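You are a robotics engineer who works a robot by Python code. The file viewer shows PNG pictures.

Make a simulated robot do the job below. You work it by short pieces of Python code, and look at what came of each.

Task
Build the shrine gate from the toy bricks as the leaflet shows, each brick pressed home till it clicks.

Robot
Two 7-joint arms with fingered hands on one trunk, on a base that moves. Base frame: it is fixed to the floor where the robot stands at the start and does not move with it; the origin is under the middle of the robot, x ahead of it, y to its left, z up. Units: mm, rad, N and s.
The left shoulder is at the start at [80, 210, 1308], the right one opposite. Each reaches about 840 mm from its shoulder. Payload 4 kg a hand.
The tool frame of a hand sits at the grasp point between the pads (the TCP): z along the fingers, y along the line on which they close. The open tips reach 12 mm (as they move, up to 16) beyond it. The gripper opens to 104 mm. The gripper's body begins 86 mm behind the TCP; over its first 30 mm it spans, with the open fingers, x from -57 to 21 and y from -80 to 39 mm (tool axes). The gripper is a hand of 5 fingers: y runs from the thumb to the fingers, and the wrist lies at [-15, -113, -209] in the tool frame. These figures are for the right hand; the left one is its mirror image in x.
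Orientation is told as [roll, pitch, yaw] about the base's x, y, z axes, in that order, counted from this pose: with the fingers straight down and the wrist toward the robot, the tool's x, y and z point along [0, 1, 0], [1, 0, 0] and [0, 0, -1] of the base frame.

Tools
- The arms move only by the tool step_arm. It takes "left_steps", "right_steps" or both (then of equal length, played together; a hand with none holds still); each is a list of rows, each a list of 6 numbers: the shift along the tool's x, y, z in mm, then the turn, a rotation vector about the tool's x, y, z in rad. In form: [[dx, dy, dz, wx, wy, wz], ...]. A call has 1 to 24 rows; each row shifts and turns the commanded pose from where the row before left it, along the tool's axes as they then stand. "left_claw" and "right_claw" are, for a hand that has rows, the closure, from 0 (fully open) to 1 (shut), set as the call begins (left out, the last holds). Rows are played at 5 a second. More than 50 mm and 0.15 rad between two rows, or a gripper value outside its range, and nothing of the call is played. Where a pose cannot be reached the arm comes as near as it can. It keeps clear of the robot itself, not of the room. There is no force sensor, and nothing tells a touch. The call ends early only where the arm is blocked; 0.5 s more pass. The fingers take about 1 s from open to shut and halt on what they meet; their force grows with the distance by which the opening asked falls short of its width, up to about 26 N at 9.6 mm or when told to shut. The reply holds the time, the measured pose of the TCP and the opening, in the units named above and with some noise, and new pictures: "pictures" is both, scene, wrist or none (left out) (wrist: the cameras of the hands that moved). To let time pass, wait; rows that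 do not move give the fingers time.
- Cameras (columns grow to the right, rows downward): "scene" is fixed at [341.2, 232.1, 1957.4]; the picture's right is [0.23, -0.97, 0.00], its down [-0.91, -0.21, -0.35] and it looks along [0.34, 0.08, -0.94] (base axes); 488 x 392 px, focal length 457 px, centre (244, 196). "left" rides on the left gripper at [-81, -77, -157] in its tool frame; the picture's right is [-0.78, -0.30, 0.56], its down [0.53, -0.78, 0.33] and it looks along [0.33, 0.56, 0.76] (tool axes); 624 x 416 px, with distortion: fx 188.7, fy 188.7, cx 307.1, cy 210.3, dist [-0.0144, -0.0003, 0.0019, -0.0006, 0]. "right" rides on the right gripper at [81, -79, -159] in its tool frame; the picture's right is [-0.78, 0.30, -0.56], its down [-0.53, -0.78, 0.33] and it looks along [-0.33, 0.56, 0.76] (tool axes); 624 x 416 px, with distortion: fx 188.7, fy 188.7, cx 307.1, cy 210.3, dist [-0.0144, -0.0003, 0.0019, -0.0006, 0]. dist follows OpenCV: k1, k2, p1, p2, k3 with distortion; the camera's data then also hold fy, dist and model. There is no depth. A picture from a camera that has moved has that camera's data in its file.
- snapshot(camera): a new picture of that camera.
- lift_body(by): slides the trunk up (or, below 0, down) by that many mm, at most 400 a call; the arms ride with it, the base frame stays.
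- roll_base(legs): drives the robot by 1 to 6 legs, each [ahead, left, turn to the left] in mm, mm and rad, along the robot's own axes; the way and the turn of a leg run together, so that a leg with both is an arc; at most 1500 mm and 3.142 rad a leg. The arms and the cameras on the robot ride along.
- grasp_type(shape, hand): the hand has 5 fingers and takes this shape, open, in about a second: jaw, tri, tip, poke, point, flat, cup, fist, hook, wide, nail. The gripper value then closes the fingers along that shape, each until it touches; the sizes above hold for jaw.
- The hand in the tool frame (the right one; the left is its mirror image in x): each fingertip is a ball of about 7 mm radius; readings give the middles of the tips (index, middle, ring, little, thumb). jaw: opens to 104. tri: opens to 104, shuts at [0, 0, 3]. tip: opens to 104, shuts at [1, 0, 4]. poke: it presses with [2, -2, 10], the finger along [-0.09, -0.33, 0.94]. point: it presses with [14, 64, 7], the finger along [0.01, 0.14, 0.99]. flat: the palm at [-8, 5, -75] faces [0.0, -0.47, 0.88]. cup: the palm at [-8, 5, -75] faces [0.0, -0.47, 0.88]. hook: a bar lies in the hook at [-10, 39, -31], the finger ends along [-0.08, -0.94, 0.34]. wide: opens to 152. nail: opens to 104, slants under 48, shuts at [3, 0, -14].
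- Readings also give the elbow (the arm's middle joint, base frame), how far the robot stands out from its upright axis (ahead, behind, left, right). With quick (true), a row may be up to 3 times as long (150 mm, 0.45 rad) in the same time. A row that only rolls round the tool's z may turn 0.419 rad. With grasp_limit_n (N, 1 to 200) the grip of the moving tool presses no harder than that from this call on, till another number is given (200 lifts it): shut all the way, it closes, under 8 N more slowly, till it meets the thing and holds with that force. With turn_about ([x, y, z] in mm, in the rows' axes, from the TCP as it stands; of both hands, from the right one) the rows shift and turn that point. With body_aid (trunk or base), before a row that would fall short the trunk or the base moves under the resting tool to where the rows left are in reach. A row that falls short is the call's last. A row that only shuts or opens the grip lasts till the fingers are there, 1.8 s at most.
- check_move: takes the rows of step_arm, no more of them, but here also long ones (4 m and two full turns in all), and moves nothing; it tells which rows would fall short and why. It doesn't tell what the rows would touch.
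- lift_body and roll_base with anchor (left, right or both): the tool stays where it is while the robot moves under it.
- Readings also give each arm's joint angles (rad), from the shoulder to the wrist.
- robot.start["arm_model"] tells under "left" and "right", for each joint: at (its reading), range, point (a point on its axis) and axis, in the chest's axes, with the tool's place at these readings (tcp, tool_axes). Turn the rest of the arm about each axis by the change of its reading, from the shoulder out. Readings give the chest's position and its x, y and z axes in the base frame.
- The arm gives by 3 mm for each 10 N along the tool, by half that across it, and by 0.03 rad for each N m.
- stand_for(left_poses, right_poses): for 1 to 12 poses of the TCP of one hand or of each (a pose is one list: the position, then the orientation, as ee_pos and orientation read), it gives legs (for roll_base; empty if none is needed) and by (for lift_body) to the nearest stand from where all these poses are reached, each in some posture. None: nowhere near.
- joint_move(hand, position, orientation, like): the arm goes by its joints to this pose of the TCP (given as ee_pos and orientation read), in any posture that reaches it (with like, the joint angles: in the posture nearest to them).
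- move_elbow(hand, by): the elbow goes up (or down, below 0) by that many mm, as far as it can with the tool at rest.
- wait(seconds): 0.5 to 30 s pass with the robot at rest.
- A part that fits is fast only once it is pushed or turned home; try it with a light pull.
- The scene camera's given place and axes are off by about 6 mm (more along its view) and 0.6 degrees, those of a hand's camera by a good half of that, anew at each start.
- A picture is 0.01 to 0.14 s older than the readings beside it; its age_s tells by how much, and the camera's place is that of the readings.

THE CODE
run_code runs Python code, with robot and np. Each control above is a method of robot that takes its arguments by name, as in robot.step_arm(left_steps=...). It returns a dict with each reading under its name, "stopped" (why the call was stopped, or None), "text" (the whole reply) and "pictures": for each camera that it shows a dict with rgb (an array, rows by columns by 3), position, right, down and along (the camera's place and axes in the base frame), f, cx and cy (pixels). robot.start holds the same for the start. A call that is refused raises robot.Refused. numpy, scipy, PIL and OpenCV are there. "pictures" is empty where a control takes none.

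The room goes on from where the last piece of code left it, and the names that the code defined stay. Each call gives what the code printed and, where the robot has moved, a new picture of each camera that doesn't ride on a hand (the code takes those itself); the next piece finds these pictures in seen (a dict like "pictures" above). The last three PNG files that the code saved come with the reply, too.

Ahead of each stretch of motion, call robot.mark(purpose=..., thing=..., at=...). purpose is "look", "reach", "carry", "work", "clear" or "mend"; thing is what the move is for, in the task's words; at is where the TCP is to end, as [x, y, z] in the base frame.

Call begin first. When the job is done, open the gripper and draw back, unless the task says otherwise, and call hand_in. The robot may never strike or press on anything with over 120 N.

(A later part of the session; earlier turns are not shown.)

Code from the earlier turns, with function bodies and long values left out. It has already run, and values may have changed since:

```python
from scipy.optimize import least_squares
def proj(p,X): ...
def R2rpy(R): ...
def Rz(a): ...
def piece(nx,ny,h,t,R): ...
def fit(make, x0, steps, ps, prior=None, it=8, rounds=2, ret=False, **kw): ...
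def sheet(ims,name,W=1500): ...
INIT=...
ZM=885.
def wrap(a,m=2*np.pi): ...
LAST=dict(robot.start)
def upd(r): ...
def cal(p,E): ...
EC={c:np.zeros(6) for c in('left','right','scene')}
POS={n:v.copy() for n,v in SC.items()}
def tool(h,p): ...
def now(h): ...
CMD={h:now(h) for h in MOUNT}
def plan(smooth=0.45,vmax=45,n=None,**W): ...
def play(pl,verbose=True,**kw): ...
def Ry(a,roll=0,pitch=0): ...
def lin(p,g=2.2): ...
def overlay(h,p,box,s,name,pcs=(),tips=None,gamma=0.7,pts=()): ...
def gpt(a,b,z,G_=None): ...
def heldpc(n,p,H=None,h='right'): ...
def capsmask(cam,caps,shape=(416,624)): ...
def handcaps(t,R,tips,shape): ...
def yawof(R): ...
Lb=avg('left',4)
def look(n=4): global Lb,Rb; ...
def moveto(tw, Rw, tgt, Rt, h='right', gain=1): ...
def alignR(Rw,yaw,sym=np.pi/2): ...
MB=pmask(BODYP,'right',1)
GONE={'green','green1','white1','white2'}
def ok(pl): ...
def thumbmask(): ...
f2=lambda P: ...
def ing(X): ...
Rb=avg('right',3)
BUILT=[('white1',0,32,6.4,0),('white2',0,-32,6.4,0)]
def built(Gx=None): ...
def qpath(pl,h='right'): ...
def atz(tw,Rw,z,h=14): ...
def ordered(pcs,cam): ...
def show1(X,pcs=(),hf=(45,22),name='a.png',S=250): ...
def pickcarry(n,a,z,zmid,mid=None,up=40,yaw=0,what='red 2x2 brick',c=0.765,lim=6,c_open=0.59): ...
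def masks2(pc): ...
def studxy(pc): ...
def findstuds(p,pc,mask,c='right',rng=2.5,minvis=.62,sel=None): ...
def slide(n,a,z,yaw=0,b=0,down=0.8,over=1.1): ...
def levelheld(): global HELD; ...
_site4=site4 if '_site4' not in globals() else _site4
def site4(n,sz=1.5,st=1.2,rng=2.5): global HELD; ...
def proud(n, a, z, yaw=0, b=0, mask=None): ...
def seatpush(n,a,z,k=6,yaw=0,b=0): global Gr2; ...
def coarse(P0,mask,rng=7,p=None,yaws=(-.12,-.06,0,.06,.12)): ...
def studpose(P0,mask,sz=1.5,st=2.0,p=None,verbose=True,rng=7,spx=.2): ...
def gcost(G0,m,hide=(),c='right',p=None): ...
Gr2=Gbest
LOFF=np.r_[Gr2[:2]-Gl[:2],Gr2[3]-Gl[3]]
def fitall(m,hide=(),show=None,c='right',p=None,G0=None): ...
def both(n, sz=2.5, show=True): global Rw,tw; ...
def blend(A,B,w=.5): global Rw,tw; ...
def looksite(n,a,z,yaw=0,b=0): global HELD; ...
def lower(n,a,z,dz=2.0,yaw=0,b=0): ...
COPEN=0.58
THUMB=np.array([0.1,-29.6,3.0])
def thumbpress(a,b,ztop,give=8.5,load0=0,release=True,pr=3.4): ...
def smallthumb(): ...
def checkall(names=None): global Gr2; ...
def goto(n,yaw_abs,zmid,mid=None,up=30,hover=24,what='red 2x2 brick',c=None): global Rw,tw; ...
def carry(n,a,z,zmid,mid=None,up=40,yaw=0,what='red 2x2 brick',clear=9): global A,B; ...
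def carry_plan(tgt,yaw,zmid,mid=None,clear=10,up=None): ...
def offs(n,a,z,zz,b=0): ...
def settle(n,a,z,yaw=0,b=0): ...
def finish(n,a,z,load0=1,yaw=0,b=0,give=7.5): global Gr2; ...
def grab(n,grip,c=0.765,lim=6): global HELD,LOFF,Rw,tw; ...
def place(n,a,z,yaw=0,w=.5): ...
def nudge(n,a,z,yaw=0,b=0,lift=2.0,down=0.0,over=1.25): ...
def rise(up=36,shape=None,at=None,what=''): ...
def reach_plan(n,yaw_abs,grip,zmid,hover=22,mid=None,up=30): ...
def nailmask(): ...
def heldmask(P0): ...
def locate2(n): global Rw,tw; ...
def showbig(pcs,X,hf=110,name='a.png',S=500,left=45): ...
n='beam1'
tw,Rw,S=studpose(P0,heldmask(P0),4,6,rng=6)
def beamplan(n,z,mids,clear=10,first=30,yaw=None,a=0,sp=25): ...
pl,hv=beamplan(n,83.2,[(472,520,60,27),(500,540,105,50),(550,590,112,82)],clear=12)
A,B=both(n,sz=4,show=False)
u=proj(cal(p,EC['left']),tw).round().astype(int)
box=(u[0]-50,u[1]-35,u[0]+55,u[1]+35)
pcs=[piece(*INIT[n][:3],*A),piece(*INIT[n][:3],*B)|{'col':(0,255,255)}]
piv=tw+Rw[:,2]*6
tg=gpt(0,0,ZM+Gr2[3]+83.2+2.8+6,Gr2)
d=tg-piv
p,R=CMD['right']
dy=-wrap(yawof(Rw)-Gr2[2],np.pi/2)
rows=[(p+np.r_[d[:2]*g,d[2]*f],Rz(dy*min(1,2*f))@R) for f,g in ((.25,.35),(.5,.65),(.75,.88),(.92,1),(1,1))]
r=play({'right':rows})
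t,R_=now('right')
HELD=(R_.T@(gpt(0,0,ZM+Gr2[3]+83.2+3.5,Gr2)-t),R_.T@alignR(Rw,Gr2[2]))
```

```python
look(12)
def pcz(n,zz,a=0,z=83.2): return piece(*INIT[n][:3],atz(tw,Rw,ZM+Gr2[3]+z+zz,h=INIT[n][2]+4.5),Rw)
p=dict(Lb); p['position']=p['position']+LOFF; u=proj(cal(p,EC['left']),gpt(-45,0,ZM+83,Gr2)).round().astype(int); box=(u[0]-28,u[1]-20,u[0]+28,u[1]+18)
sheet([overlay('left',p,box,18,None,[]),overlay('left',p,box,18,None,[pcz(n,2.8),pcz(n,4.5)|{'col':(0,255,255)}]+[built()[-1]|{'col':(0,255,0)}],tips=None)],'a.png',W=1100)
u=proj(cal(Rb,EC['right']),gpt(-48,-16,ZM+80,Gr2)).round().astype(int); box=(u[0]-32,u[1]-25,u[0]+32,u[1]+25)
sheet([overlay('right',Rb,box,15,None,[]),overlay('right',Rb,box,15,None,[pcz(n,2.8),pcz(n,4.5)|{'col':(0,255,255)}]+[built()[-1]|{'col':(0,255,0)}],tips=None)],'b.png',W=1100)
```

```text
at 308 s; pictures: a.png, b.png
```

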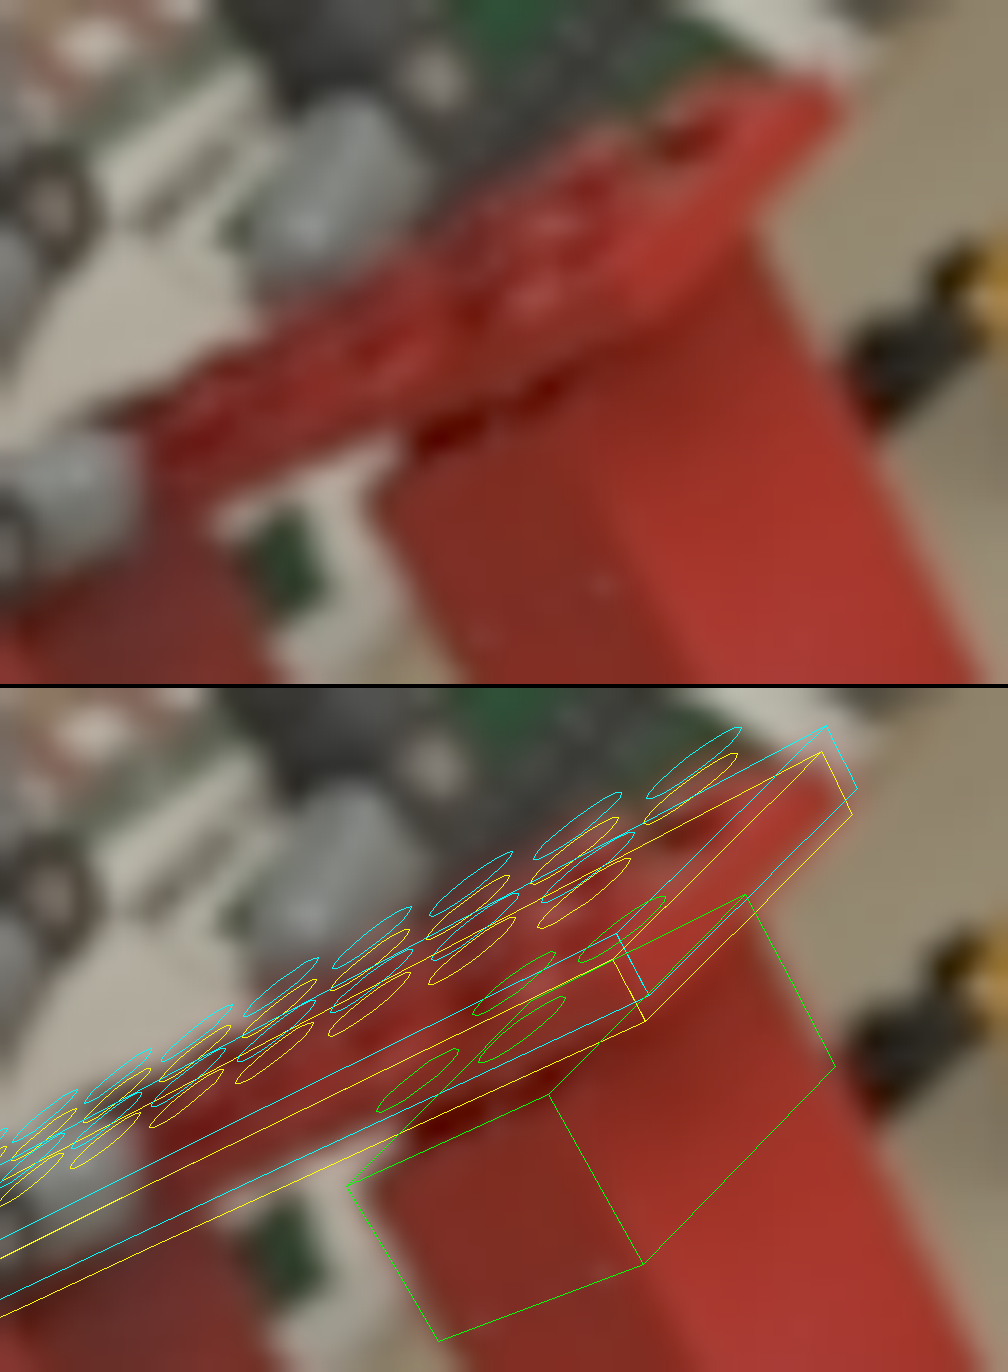

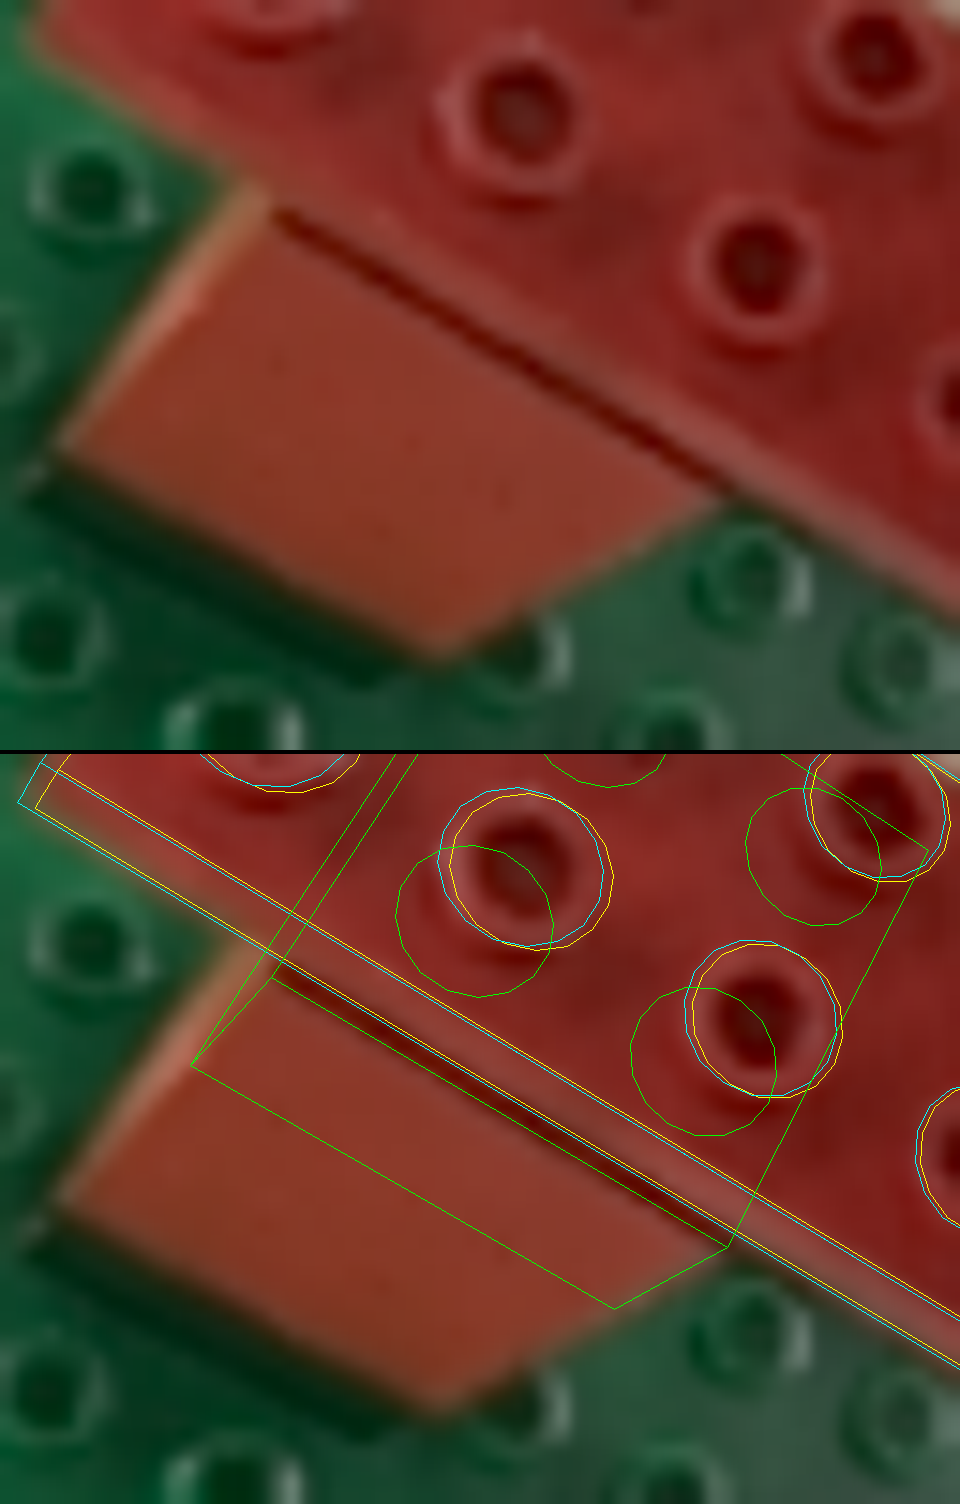

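```python
def plsite(n,a,z,yaw=0,show=True,zz0=3.6,sz=2):
    global HELD
    t,R=now('right'); h=INIT[n][2]+4.5; top=t+R@(HELD[0]+HELD[1][:,2]*h); y=yawof(R@HELD[1])
    HELD=(R.T@(top-[0,0,h]-t),R.T@Rz(y))
    _site4(n,sz,1.5,5)
    print('   proud %.1f'%(ing(tw)[2]-z),end='')
    for zz in (2.8,4.5): print(' if %.1f proud:'%zz,offs(n,a,z,zz).round(2),end='')
    print()
    if show: showgap(n,a,z)
def showgap(n,a,z,al=-45):
    p=dict(Lb); p['position']=p['position']+LOFF; u=proj(cal(p,EC['left']),gpt(a*.5-20,0,ZM+z,Gr2)).round().astype(int); box=(u[0]-40,u[1]-25,u[0]+40,u[1]+22)
    tg=piece(*INIT[n][:3],gpt(a,0,ZM+Gr2[3]+z+2.8,Gr2),Rz(Gr2[2]))
    u=proj(cal(Rb,EC['right']),gpt(a-(25 if INIT[n][0]>4 else 0),0,ZM+z,Gr2)).round().astype(int); bx=(u[0]-75,u[1]-45,u[0]+50,u[1]+40)
    sheet([overlay('left',p,box,12.5,None,[]),overlay('right',Rb,bx,8,None,[tg])],'a.png',W=1010)
def plslide(n,a,z,down=0.5,over=1.1,zz=4.5):
    tw_=atz(tw,Rw,ZM+Gr2[3]+z+zz,h=INIT[n][2]+4.5); tg=gpt(a,0,tw_[2]-down,Gr2); tg[:2]=tw_[:2]+(tg-tw_)[:2]*over
    p,R=moveto(tw_,Rz(yawof(Rw)),tg,alignR(Rw,Gr2[2]))
    r=play(plan(right=[(p,R)],smooth=0.3,n=3)); print(r['right_fingertips'])
    plsite(n,a,z)
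plslide(n,0,83.2)
```

```text
t308.9 right at [609.   641.05 978.27] rpy [ -0.18  -0.09 101.28] err [ 1.48 -3.06  1.49] [ 0.12 -0.16 -0.16] w 26.0 q [-0.62  1.04  1.29  1.27 -0.34 -1.54 -1.4 ]
["right joints allow a turn about the tool's z of: [2.967, -1.222]"]
[[1.6, 19.6, -13.8], [-9.6, -2.6, -54.8], [-24.7, -5.7, -63.8], [-35.9, -6.7, -67.9], [3.1, -23.2, -13.4]]
studs 12 score 0.84 res px [ 1.5  1.3 -0.  -0.4  0.   0.1 -0.1 -0.1 -0.1  0.1 -0.  -0.1]
green [606.433 639.89    0.171  -0.914] | piece [-0.59 -0.49 87.08] yaw -0.17 tilt a,b [-0.1 -0.8] in tool [ 3.34 -1.1  -3.32]
   proud 3.9 if 2.8 proud: [-0.05  0.1 ] if 4.5 proud: [-0.9  -0.82]
at 309 s; pictures: scene, a.png
```

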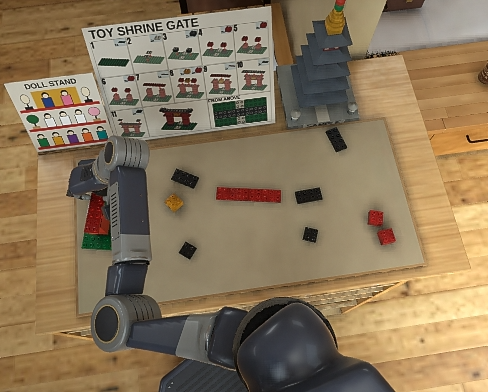

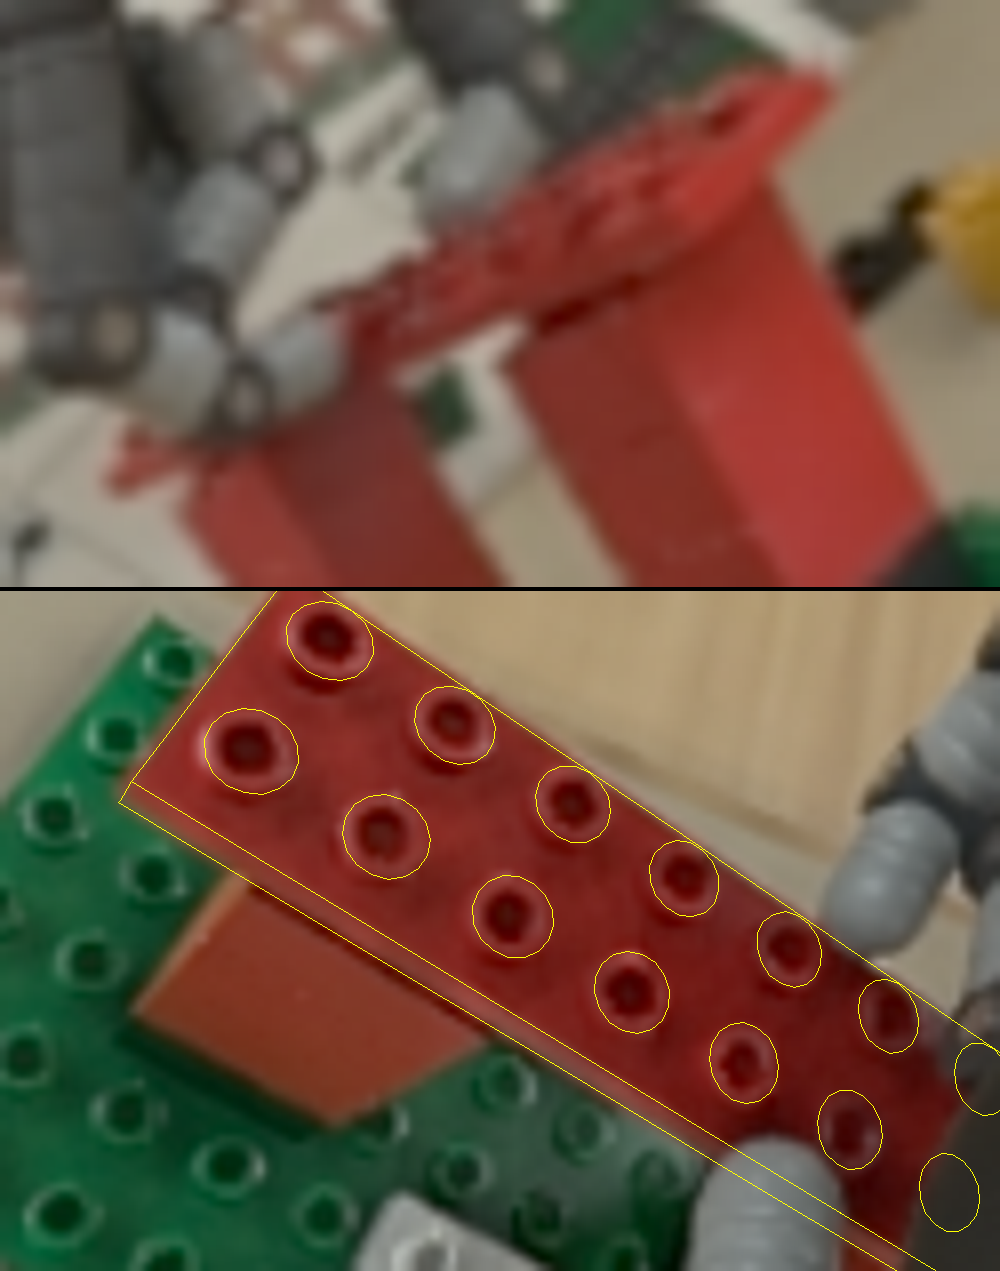

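```python
def redimg(p,h):
    q=cal(lin(p,1.3),EC[h]); a=q['rgb'].astype(np.float32); d=np.clip(a[...,0]-np.maximum(a[...,1],a[...,2])-12,0,None)
    q['rgb']=np.dstack([d,d,d])*1.6; return q
def leftgap(n,z,a=0,ac=-45,rad=24,show='b.png',zz0=3.6):
    q=redimg(Lb,'left'); q['position']=q['position']+LOFF; u=proj(q,gpt(ac,8,ZM+z,Gr2)); yy,xx=np.mgrid[:416,:624]
    m=(xx-u[0])**2+(yy-u[1])**2>rad**2; P0=pcz(n,zz0,z=z); t,R=tool('right',Rb)
    m|=capsmask(q,[c for c in handcaps(t,R,LAST['right_fingertips'],LAST['right_shape']) if ing(c[0])[1]>0])
    Bs=[pc for pc in ordered(built(),q['position']) if pc['t'][2]>ZM+z-45]
    def mk(v,i):
        d=Rz(Gr2[2])@[v[0],0,v[1]]; pcs=Bs+[pcz(n,v[2],z=z)]
        return [piece(pc['nx'],pc['ny'],pc['h'],pc['t']+d,pc['R']) for pc in pcs],None
    x0=np.array([0,0,zz0]); x,sd,V=fit(mk,x0,[.4,.4,.4],[(q,dict(mask=m,sig=.85))],prior=(x0,[4,4,4]),pad=4,sc=15,ss=5,rounds=2,it=8)
    print('left view: shift',x[:2].round(2),'proud %.2f +- %.2f'%(x[2],sd[2]),'rms %.1f'%V[0].rms)
    if show: sheet([V[0].show(7)],show)
    return x[2]
look(12); leftgap(n,83.2); leftgap(n,83.2,zz0=4.6,show=None); leftgap(n,83.2,zz0=2.6,show=None)
```

```text
left view: shift [ 0.41 -2.95] proud 5.96 +- 0.11 rms 4.2
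left view: shift [ 0.53 -3.18] proud 6.13 +- 0.11 rms 4.3
left view: shift [ 0.29 -2.82] proud 5.73 +- 0.11 rms 4.3
at 309 s; pictures: b.png
```

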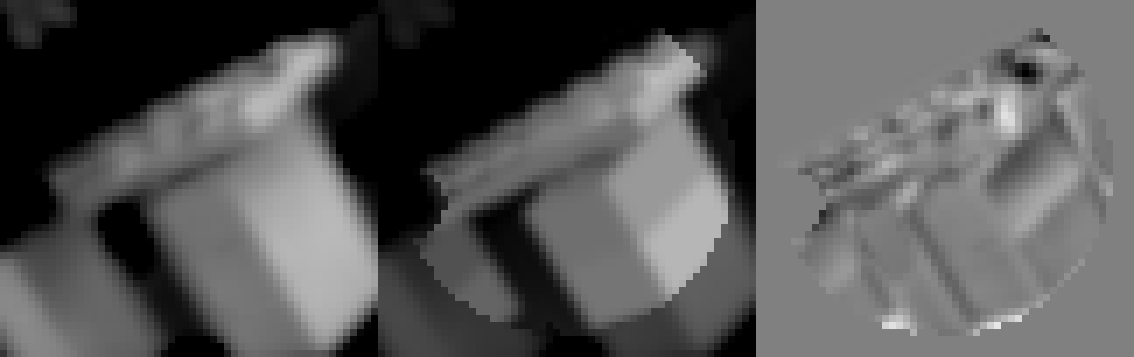

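```python
print('hand before',ing(tool('right',Rb)[0]))
plslide(n,0,83.2,down=1.6,over=1.1); print('hand',ing(tool('right',Rb)[0])); leftgap(n,83.2)
```

```text
hand before [ 2.73  0.7  83.77]
t309.6 right at [608.26 640.53 978.1 ] rpy [ -0.01   0.01 101.68] err [-0.08 -4.64  2.91] [-0.01 -0.02  0.06] w 26.1 q [-0.62  1.04  1.29  1.26 -0.34 -1.54 -1.4 ]
["right joints allow a turn about the tool's z of: [2.967, -1.222]"]
[[3.4, 19.1, -13.2], [-9.6, -2.6, -54.8], [-24.7, -5.7, -63.8], [-35.9, -6.7, -67.9], [3.1, -23.2, -13.4]]
studs 12 score 0.84 res px [ 1.3  0.7 -0.1  0.1 -0.1  0.  -0.1 -0.2 -0.1  0.   0.1  0. ]
green [605.346 638.684   0.17   -1.079] | piece [-0.37 -0.1  87.18] yaw 0.27 tilt a,b [ 0.5 -0.8] in tool [ 3.6  -1.31 -3.41]
   proud 4.0 if 2.8 proud: [0.21 0.54] if 4.5 proud: [-0.62 -0.39]
hand [ 3.18  1.33 83.76]
left view: shift [ 0.75 -3.19] proud 5.50 +- 0.13 rms 4.3
at 310 s; pictures: scene, a.png, b.png
```

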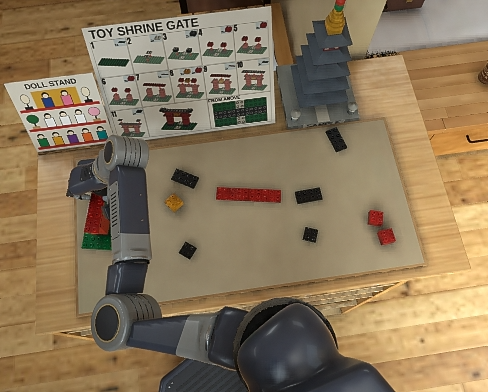

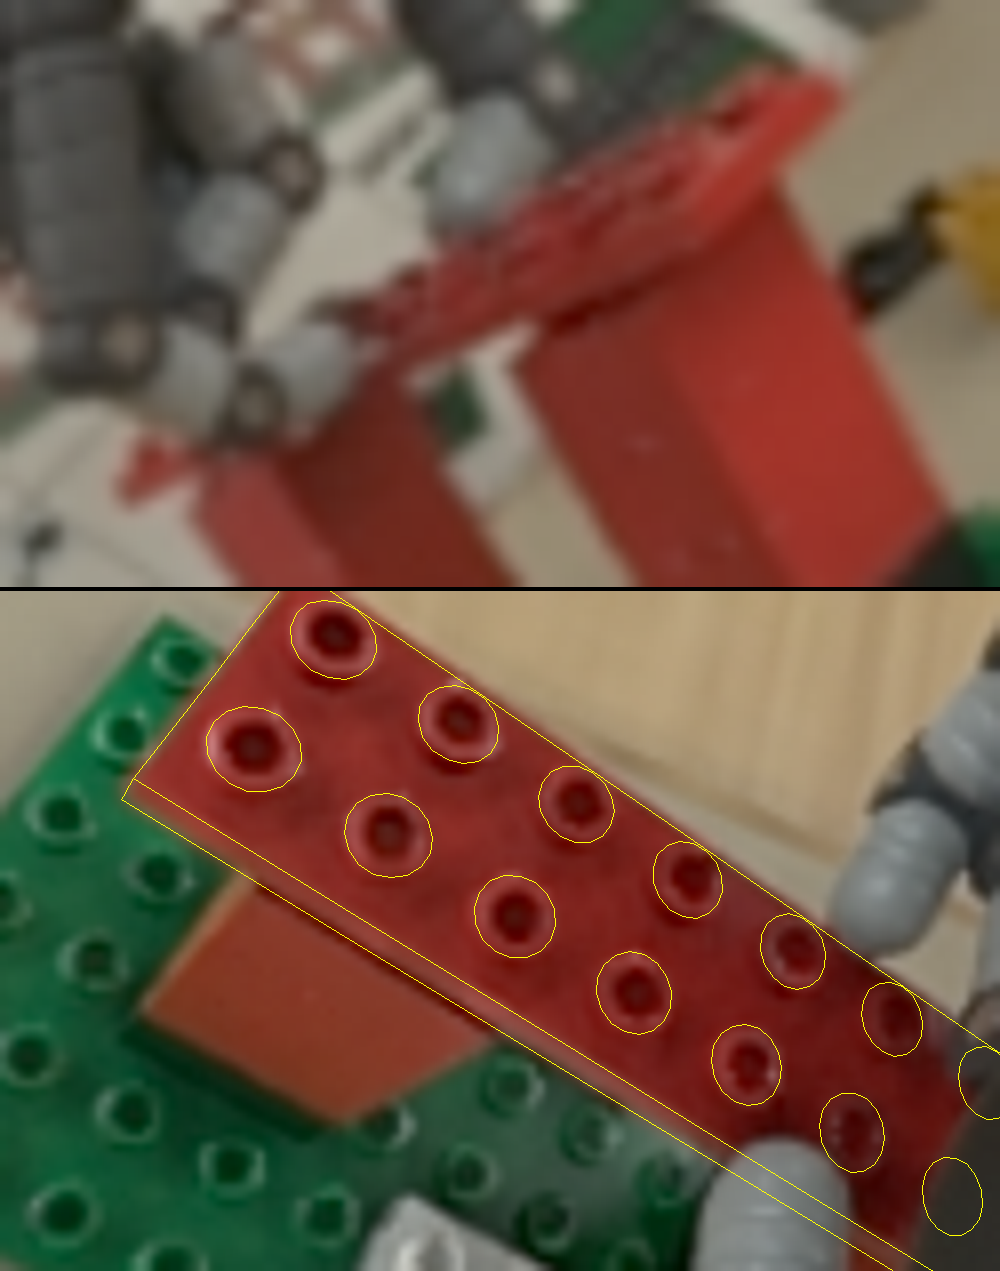

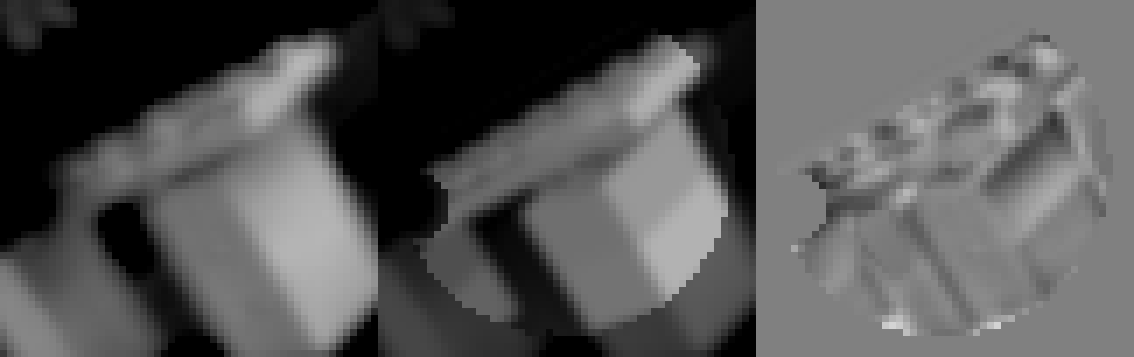

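```python
p,R=CMD['right']
robot.mark(purpose='work',thing='press the red 2x10 beam home',at=(gpt(-48,0,ZM+83.2+6.4+7,Gr2)-Ry(Gr2[2]+np.pi/2)@THUMB).round().tolist())
rows=[(p+[0,0,z],R) for z in (1,2,3,12,24,33)]
r=play({'right':rows},right_claw=0.60,grasp_limit_n=200); print(r['right_fingertips'])
r=upd(robot.grasp_type(shape='tri',hand='right'))
look(); P0=piece(*INIT[n][:3],gpt(0,0,ZM+Gr2[3]+83.2+3.5,Gr2),Rz(Gr2[2]))
Gr2,V=fitall(masks2(P0)[0]|thumbmask(),[P0]); P0=piece(*INIT[n][:3],gpt(0,0,ZM+Gr2[3]+83.2+3.5,Gr2),Rz(Gr2[2]))
tw,Rw,S=studpose(P0,masks2(P0)[0],2,1.5,rng=4)
print(Gr2.round(3),ing(tw),'yaw %.2f'%np.degrees(wrap(yawof(Rw)-Gr2[2],np.pi/2)),'tilt a,b',np.degrees(Rz(-Gr2[2])@Rw[:,2])[:2].round(1),[offs(n,0,83.2,zz).round(2) for zz in(2.8,4.5)])
showgap(n,0,83.2)
```

```text
t311.3 right at [ 610.42  643.39 1008.11] rpy [ -0.02  -0.06 101.81] err [ 2.08 -1.79 -0.07] [ 0.06 -0.01  0.2 ] w 42.0 q [-0.62  1.1   1.26  1.3  -0.38 -1.61 -1.39]
["right joints allow a turn about the tool's z of: [2.967, -1.396]"]
[[0.5, 27.5, -13.7], [-9.7, -3.9, -46.6], [-25.1, -6.2, -56.8], [-37.2, -6.4, -63.2], [2.0, -28.5, -15.4]]
studs 14 score 0.81 res px [ 0.1 -0.  -0.1  0.  -0.1 -0.   0.  -0.1  0.  -0.1 -0.   0. ]
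[605.848 640.536   0.168  -0.741] [-0.14 -0.16 87.04] yaw -0.18 tilt a,b [-0.3 -1.7] [array([0.27, 0.31]), array([-0.41, -0.46])]
at 312 s; pictures: scene, a.png
```

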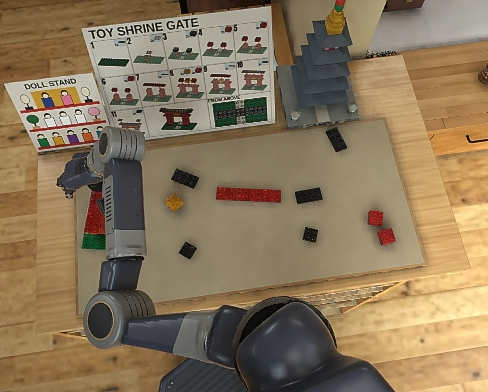

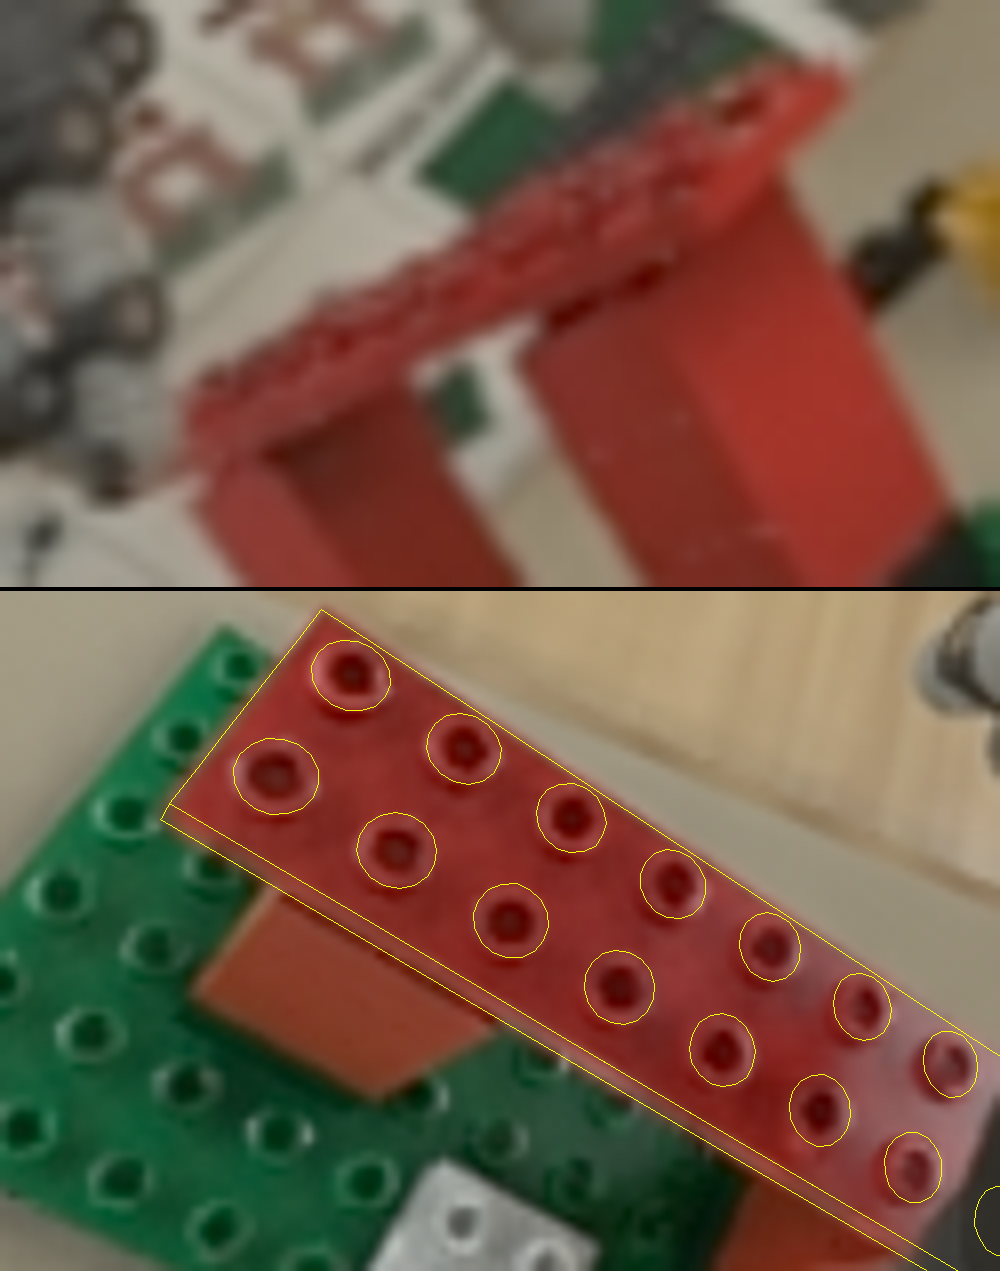

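```python
def setdc():
    global DCT
    DCT=CMD['right'][0]-tool('right',Rb)[0]
def tpress(a,ztop,pr=3.6,give=7.5,b=0,lift=0,c=COPEN,clear=6):
    p,R=CMD['right']; Rn=Ry(R2rpy(R)[2])
    P=lambda z:gpt(a,b,ZM+Gr2[3]+z,Gr2)-Rn@THUMB+DCT
    hi=P(ztop+pr+4.5+7+clear); W=[]
    if lift: W.append((np.r_[p[:2],hi[2]],R,13))
    W+=[(hi,Rn,18),(P(ztop+pr+9),Rn,7)]
    rest=plan(right=W,smooth=0.25)['right']; zs=np.linspace(ztop+pr+9,ztop+7.5-give-1.5,5)[1:]
    r=play({'right':rest+[(P(z),Rn) for z in zs]},right_claw=c,grasp_limit_n=200); print(r['right_fingertips'])
    return r
def beamstate(n,a,z,show=True,zz=1.5):
    global Gr2,tw,Rw
    look(); mk=lambda:piece(*INIT[n][:3],gpt(a,0,ZM+Gr2[3]+z+zz,Gr2),Rz(Gr2[2])); P0=mk()
    Gr2,V=fitall(thumbmask(),[P0]); P0=mk(); t,R=tool('right',Rb); th=ing(t+R@np.array(LAST['right_fingertips'][4]))
    print(Gr2.round(3),'thumb',th,'over the seated top %.1f'%(th[2]-z-INIT[n][2]),'give %.1f'%(t[2]-CMD['right'][0][2]+DCT[2]-Gr2[3]+G3))
    S,q=findstuds(Rb,P0,smallthumb()|MB,rng=2.5)
    if len(S):
        X=np.array([s['X'] for s in S]); UV=np.array([s['uv'] for s in S]); Xw=X@P0['R'].T+P0['t']
        f=lambda v:((proj(q,Xw+np.outer(v[0]+v[1]*X[:,0]/48,[0,0,1]))-UV)/.25).ravel()
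        s=least_squares(lambda v:np.r_[f(v),v[1]/5],[0.,0],loss='soft_l1'); e=(s.fun[:-1]*.25).reshape(-1,2); L=48 if INIT[n][0]>4 else INIT[n][0]*8-8
        print(n,'proud near %.2f far %.2f'%(s.x[0]+zz-s.x[1]*L/48,s.x[0]+zz+s.x[1]*L/48),'from',len(S),'studs',X[:,0].min(),X[:,0].max(),'rest px',e.mean(0).round(2),'spread %.2f'%e.std(0).mean())
    if show:
        p=dict(Lb); p['position']=p['position']+LOFF; u=proj(cal(p,EC['left']),gpt(-10,0,ZM+z,Gr2)).round().astype(int); box=(u[0]-45,u[1]-27,u[0]+45,u[1]+23)
        tg=piece(*INIT[n][:3],gpt(a,0,ZM+Gr2[3]+z,Gr2),Rz(Gr2[2]))
        u=proj(cal(Rb,EC['right']),gpt(a,0,ZM+z,Gr2)).round().astype(int); bx=(u[0]-100,u[1]-65,u[0]+66,u[1]+55)
        sheet([overlay('left',p,box,11,None,[]),overlay('right',Rb,bx,6,None,[tg])],'a.png',W=1010)
setdc(); G3=Gr2[3]; print(DCT)
r=tpress(-48,89.6); beamstate(n,0,83.2)
```

```text
[-2.11829803  1.89492484  0.66426082]
t314.6 right at [549.16 663.31 996.3 ] rpy [ -0.24   0.33 101.68] err [-1.39 -0.09  9.86] [-0.27 -0.31  0.06] w 44.5 q [-0.8   1.05  1.28  1.36 -0.38 -1.53 -1.29]
["right joints allow a turn about the tool's z of: [2.967, -1.571]"]
[[8.3, 28.7, 4.6], [-9.0, 29.3, 4.1], [-25.2, -6.2, -55.5], [-36.0, -7.7, -62.1], [0.2, -29.5, 3.1]]
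[605.007 640.766   0.169  -1.033] thumb [-50.42   2.11  98.99] over the seated top 9.4 give 10.8
beam1 proud near -0.59 far -0.65 from 4 studs -72.0 -40.0 rest px [0.04 0.34] spread 0.07
at 315 s; pictures: scene, a.png
```

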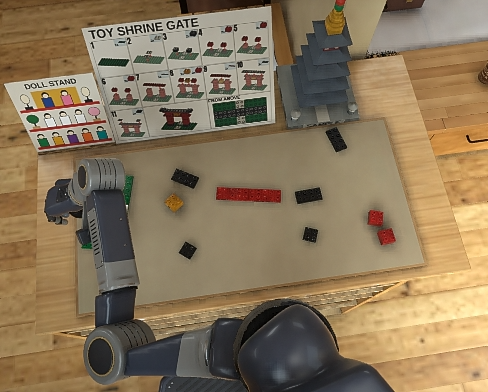

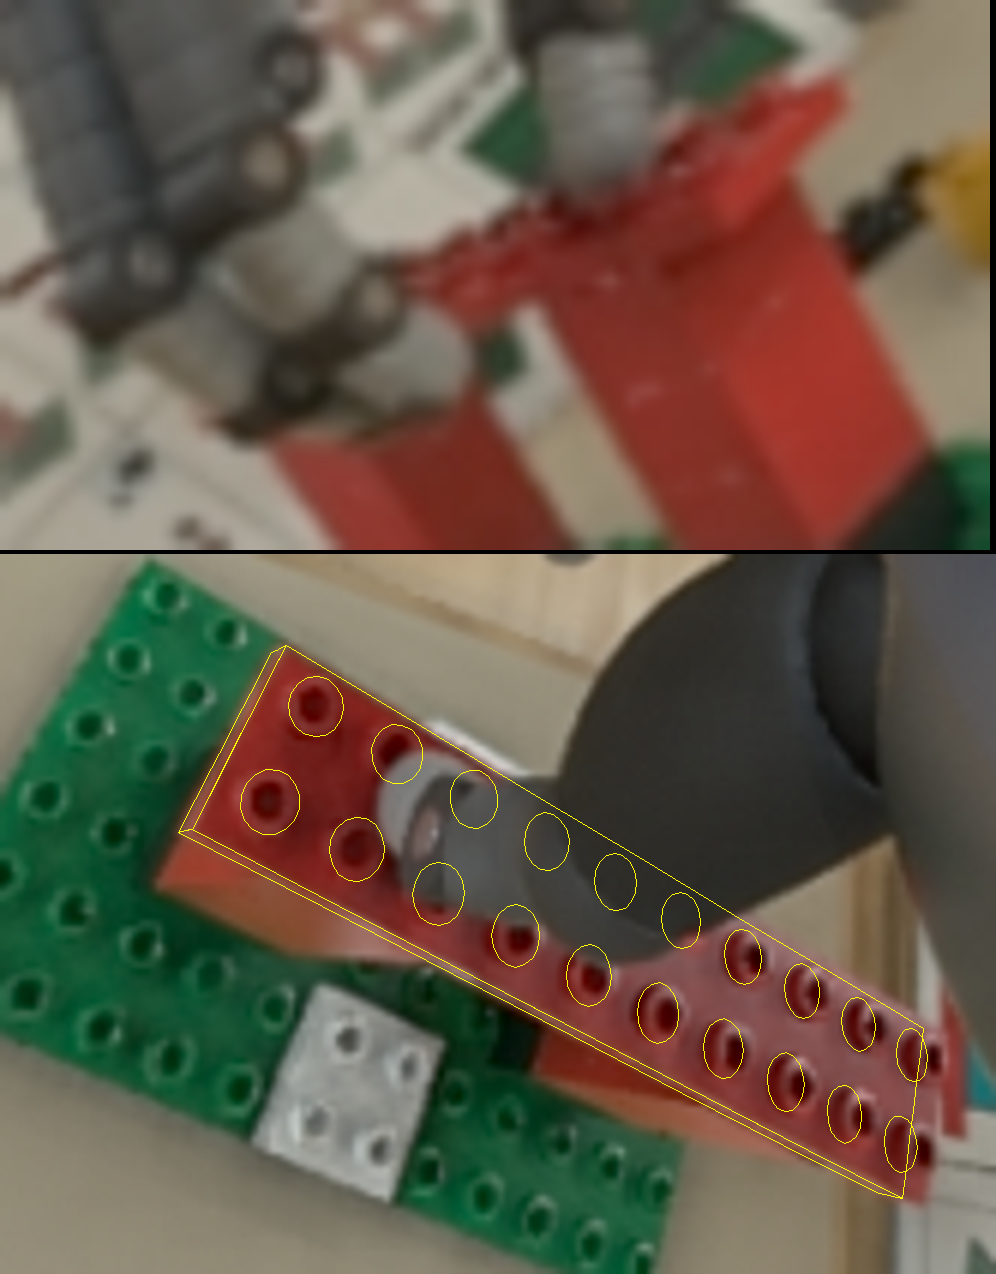

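```python
robot.mark(purpose='work',thing='press the red 2x10 beam home',at=(gpt(48,0,ZM+83.2+6.4+7,Gr2)-Ry(Gr2[2]+np.pi/2)@THUMB).round().tolist())
DCT=DCT+Rz(Gr2[2])@[1.2,-1.2,0]
r=tpress(48,89.6,pr=3.8,lift=1,clear=7); beamstate(n,0,83.2)
```

```text
t317.9 right at [648.81 679.06 996.43] rpy [ -0.26   0.31 101.59] err [ 3.09  0.29 10.29] [-0.26 -0.31 -0.02] w 44.8 q [-0.46  1.16  1.22  1.   -0.42 -1.46 -1.35]
["right joints allow a turn about the tool's z of: [2.443, -0.698]"]
[[8.3, 28.7, 4.6], [-9.0, 29.3, 4.1], [-25.2, -6.2, -55.5], [-36.0, -7.7, -62.1], [-1.3, -29.8, 1.4]]
[607.434 640.549   0.167  -0.641] thumb [ 49.56   1.36 100.43] over the seated top 10.8 give 10.9
beam1 proud near 0.19 far 0.44 from 17 studs -72.0 56.0 rest px [-0.07 -0.24] spread 0.31
at 318 s; pictures: scene, a.png
```

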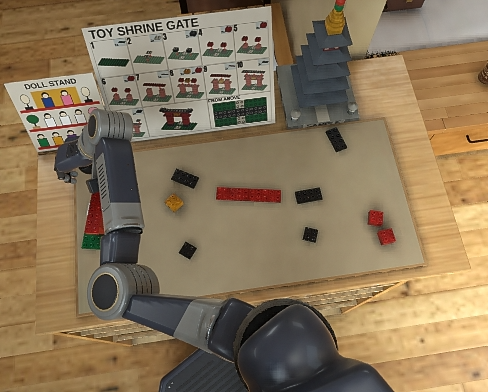

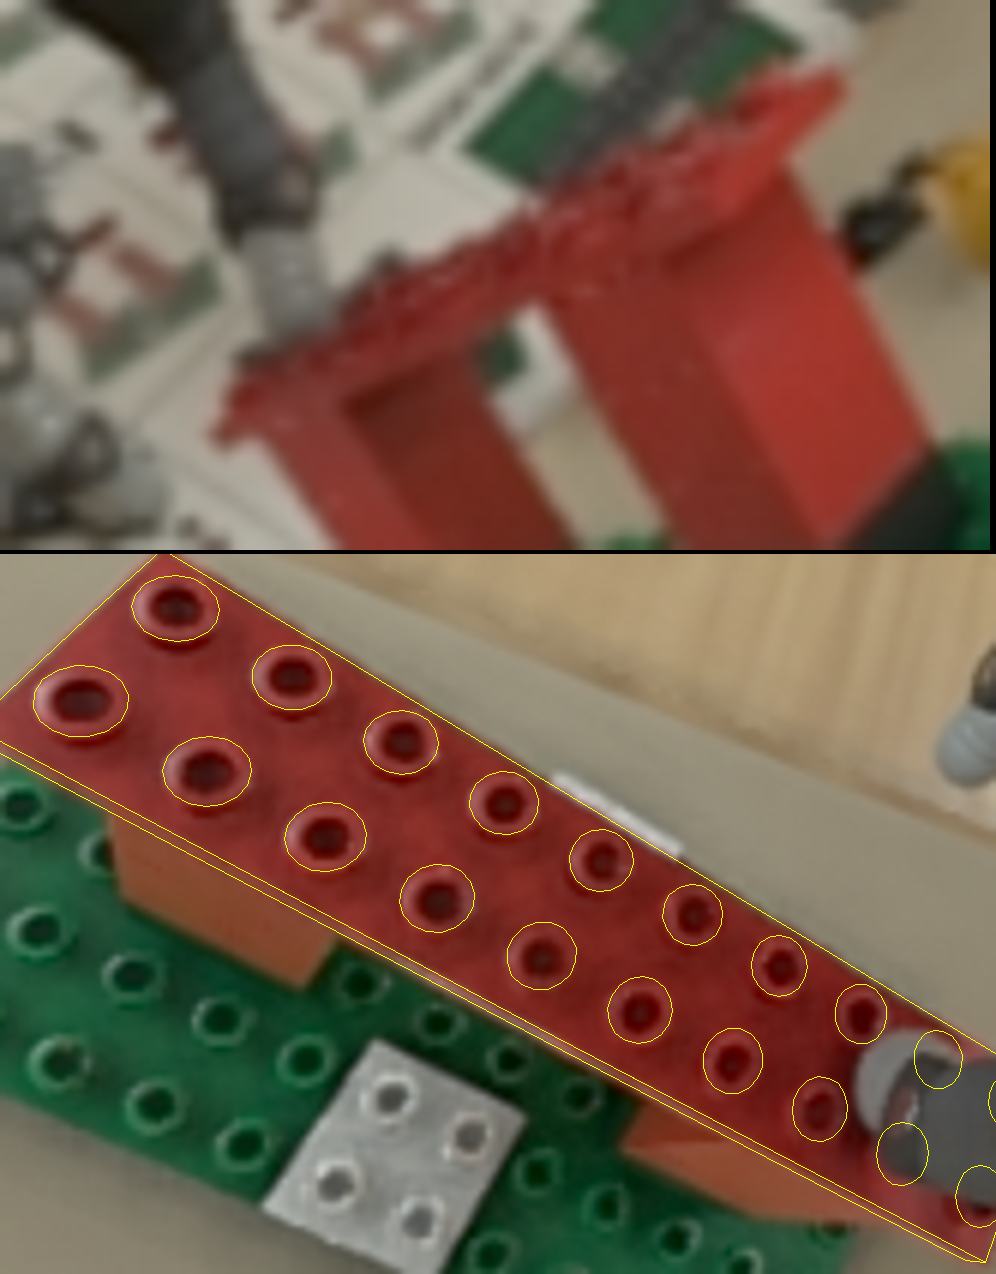

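```python
BUILT.append(('beam1',0,0,83.2,0)); GONE.add('beam1')
GRIP=np.array([0.2,-0.9,17.0]); n='red8'
print(POS['red8'],POS['red7'])
pl,pg=reach_plan(n,-64,GRIP,ZM+125,up=34,hover=24,mid=[(690,520,np.radians(55),ZM+135),(700,280,np.radians(-5),ZM+115)]); print(ok(pl),len(pl['right'])); qpath(pl)
for p,R in pl['right']: print(p.round(),round(np.degrees(R2rpy(R)[2])))
```

```text
[694.07894002 -27.71141288   0.4504054 ] [733.94703954   3.88270049   0.06379528]
every row is in reach 28
min q2 0.58  min margin 0.41  max err 0.0 [ 0.19  0.58  1.5   1.83 -0.71 -1.19  0.18]
[646. 679. 989.] 102
[ 646.  679. 1002.] 102
[ 646.  676. 1016.] 101
[ 652.  658. 1021.] 95
[ 659.  633. 1023.] 88
[ 666.  607. 1025.] 80
[ 673.  581. 1026.] 73
[ 680.  555. 1028.] 65
[ 687.  529. 1030.] 58
[ 691.  501. 1029.] 50
[ 692.  470. 1026.] 43
[ 693.  440. 1024.] 35
[ 695.  410. 1021.] 27
[ 696.  380. 1019.] 20
[ 697.  350. 1016.] 12
[ 698.  319. 1014.] 5
[ 700.  289. 1011.] -3
[ 699.  254. 1006.] -10
[ 699.  217. 1000.] -18
[698. 181. 994.] -26
[697. 144. 988.] -33
[696. 107. 982.] -41
[696.  70. 976.] -48
[695.  34. 970.] -56
[694.   1. 963.] -62
[695. -16. 951.] -64
[695. -25. 940.] -64
[695. -27. 937.] -64
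at 318 s; pictures: scene
```

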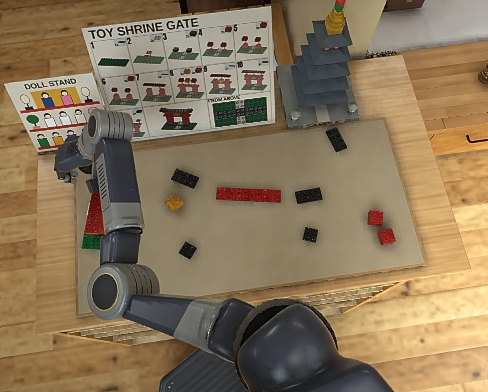

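```python
goto(n,-64,ZM+125,mid=[(690,520,np.radians(55),ZM+135),(700,280,np.radians(-5),ZM+115)],up=34)
```

```text
every row is in reach 28
min q2 0.58  min margin 0.41  max err 0.0 [ 0.19  0.58  1.5   1.83 -0.71 -1.19  0.18]
t323.8 right at [697.54  32.04 967.  ] rpy [ -0.02  -0.06 -55.67] err [ 2.6  -2.37 -3.17] [-0.06 -0.01  0.01] w 44.0 q [ 0.01  0.95  1.75  1.98 -0.82 -1.03 -0.18]
["right joints allow a turn about the tool's z of: [3.142, -1.571]"]
t325.1 right at [696.53 -27.47 935.3 ] rpy [ -0.16   0.39 -64.14] err [ 1.04 -0.66 -2.11] [0.28 0.32 0.06] w 44.0 q [ 0.23  0.91  1.74  1.82 -0.83 -0.96 -0.1 ]
["right joints allow a turn about the tool's z of: [2.793, -1.92]"]
red8 at [692.66 -26.18 894.35] normal [-0.1 -0. ] yaw 25.45 moved [-1.42  1.53 -1.06] [ 0.  -0.1 -0.4] rms [5.0] sd [0.09 0.18 0.28] [252, 252, 254]
in tool [-2.81 -2.57 40.97]
tips in piece [array([ 11.5, -31.4,  36.1]), array([ -5.8, -32.2,  36.7]), array([ 3.3, 27.5, 38.3])]
at 325 s; pictures: scene, a.png
```

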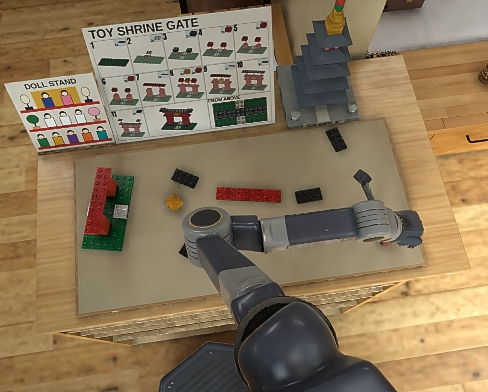

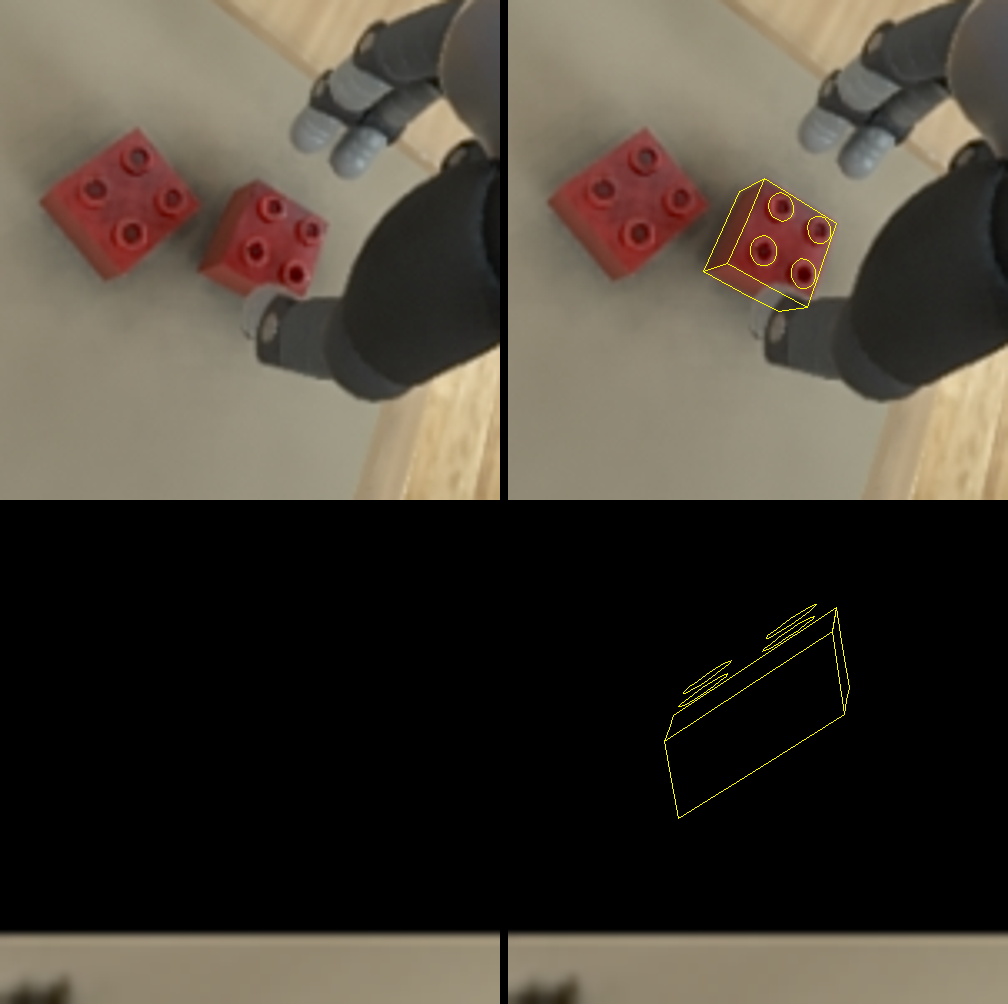

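```python
if grab(n,GRIP):
    carry(n,48,89.6,ZM+125,mid=[(690,200,np.radians(-28))],up=40)
```

```text
["right joints allow a turn about the tool's z of: [2.793, -2.094]"]
t327.8 right at [691.5  -27.92 911.52] rpy [ -0.24   0.16 -64.58] err [-0.33 -1.5  -1.95] [0.04 0.28 0.03] w 27.0 q [ 0.2   0.86  1.8   1.78 -0.79 -0.9  -0.07]
["right joints allow a turn about the tool's z of: [2.793, -2.094]"]
[[9.5, 20.5, 4.2], [-9.3, 19.8, 3.6], [-24.6, -6.4, -61.7], [-36.5, -8.0, -68.3], [-0.6, -24.1, 3.2]]
studs 4 score 0.73 res px [-0.  -0.   0.  -0.2 -0.   0.1 -0.  -0.1]
in tool [ 0.7 -1.  16.9] prior z 17.1 tilt [-0.2  0.1]
every row is in reach 22
min q2 0.45  min margin 0.36  max err 0.0 [-0.83  1.11  1.19  1.2  -1.32 -1.16  0.55]
t333.3 right at [ 657.52  645.87 1016.48] rpy [0.23 0.29 9.29] err [ 0.5  -3.95  0.05] [ 0.18  0.32 -0.12] w 26.6 q [-0.88  1.23  1.4   1.23 -1.48 -1.03  0.5 ]
["right joints allow a turn about the tool's z of: [1.222, -2.618]"]
[[9.5, 20.5, 4.2], [-9.3, 19.8, 3.6], [-25.5, -5.3, -65.1], [-37.3, -6.5, -70.3], [1.6, -22.6, 2.7]]
studs 4 score 0.73 res px [ 0.  -0.  -0.   0.2 -0.   0.   0.  -0. ]
green [604.119 638.192   0.16    0.151] | piece [ 53.11   0.55 104.12] yaw -0.79 tilt a,b [-0.5 -0.6] in tool [ 1.4  -0.75 16.81]
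   outline: [ 52.43   1.48 105.13] yaw -0.70 tilt a,b [-0.2 -1.9]
at 333 s; pictures: scene, a.png
```

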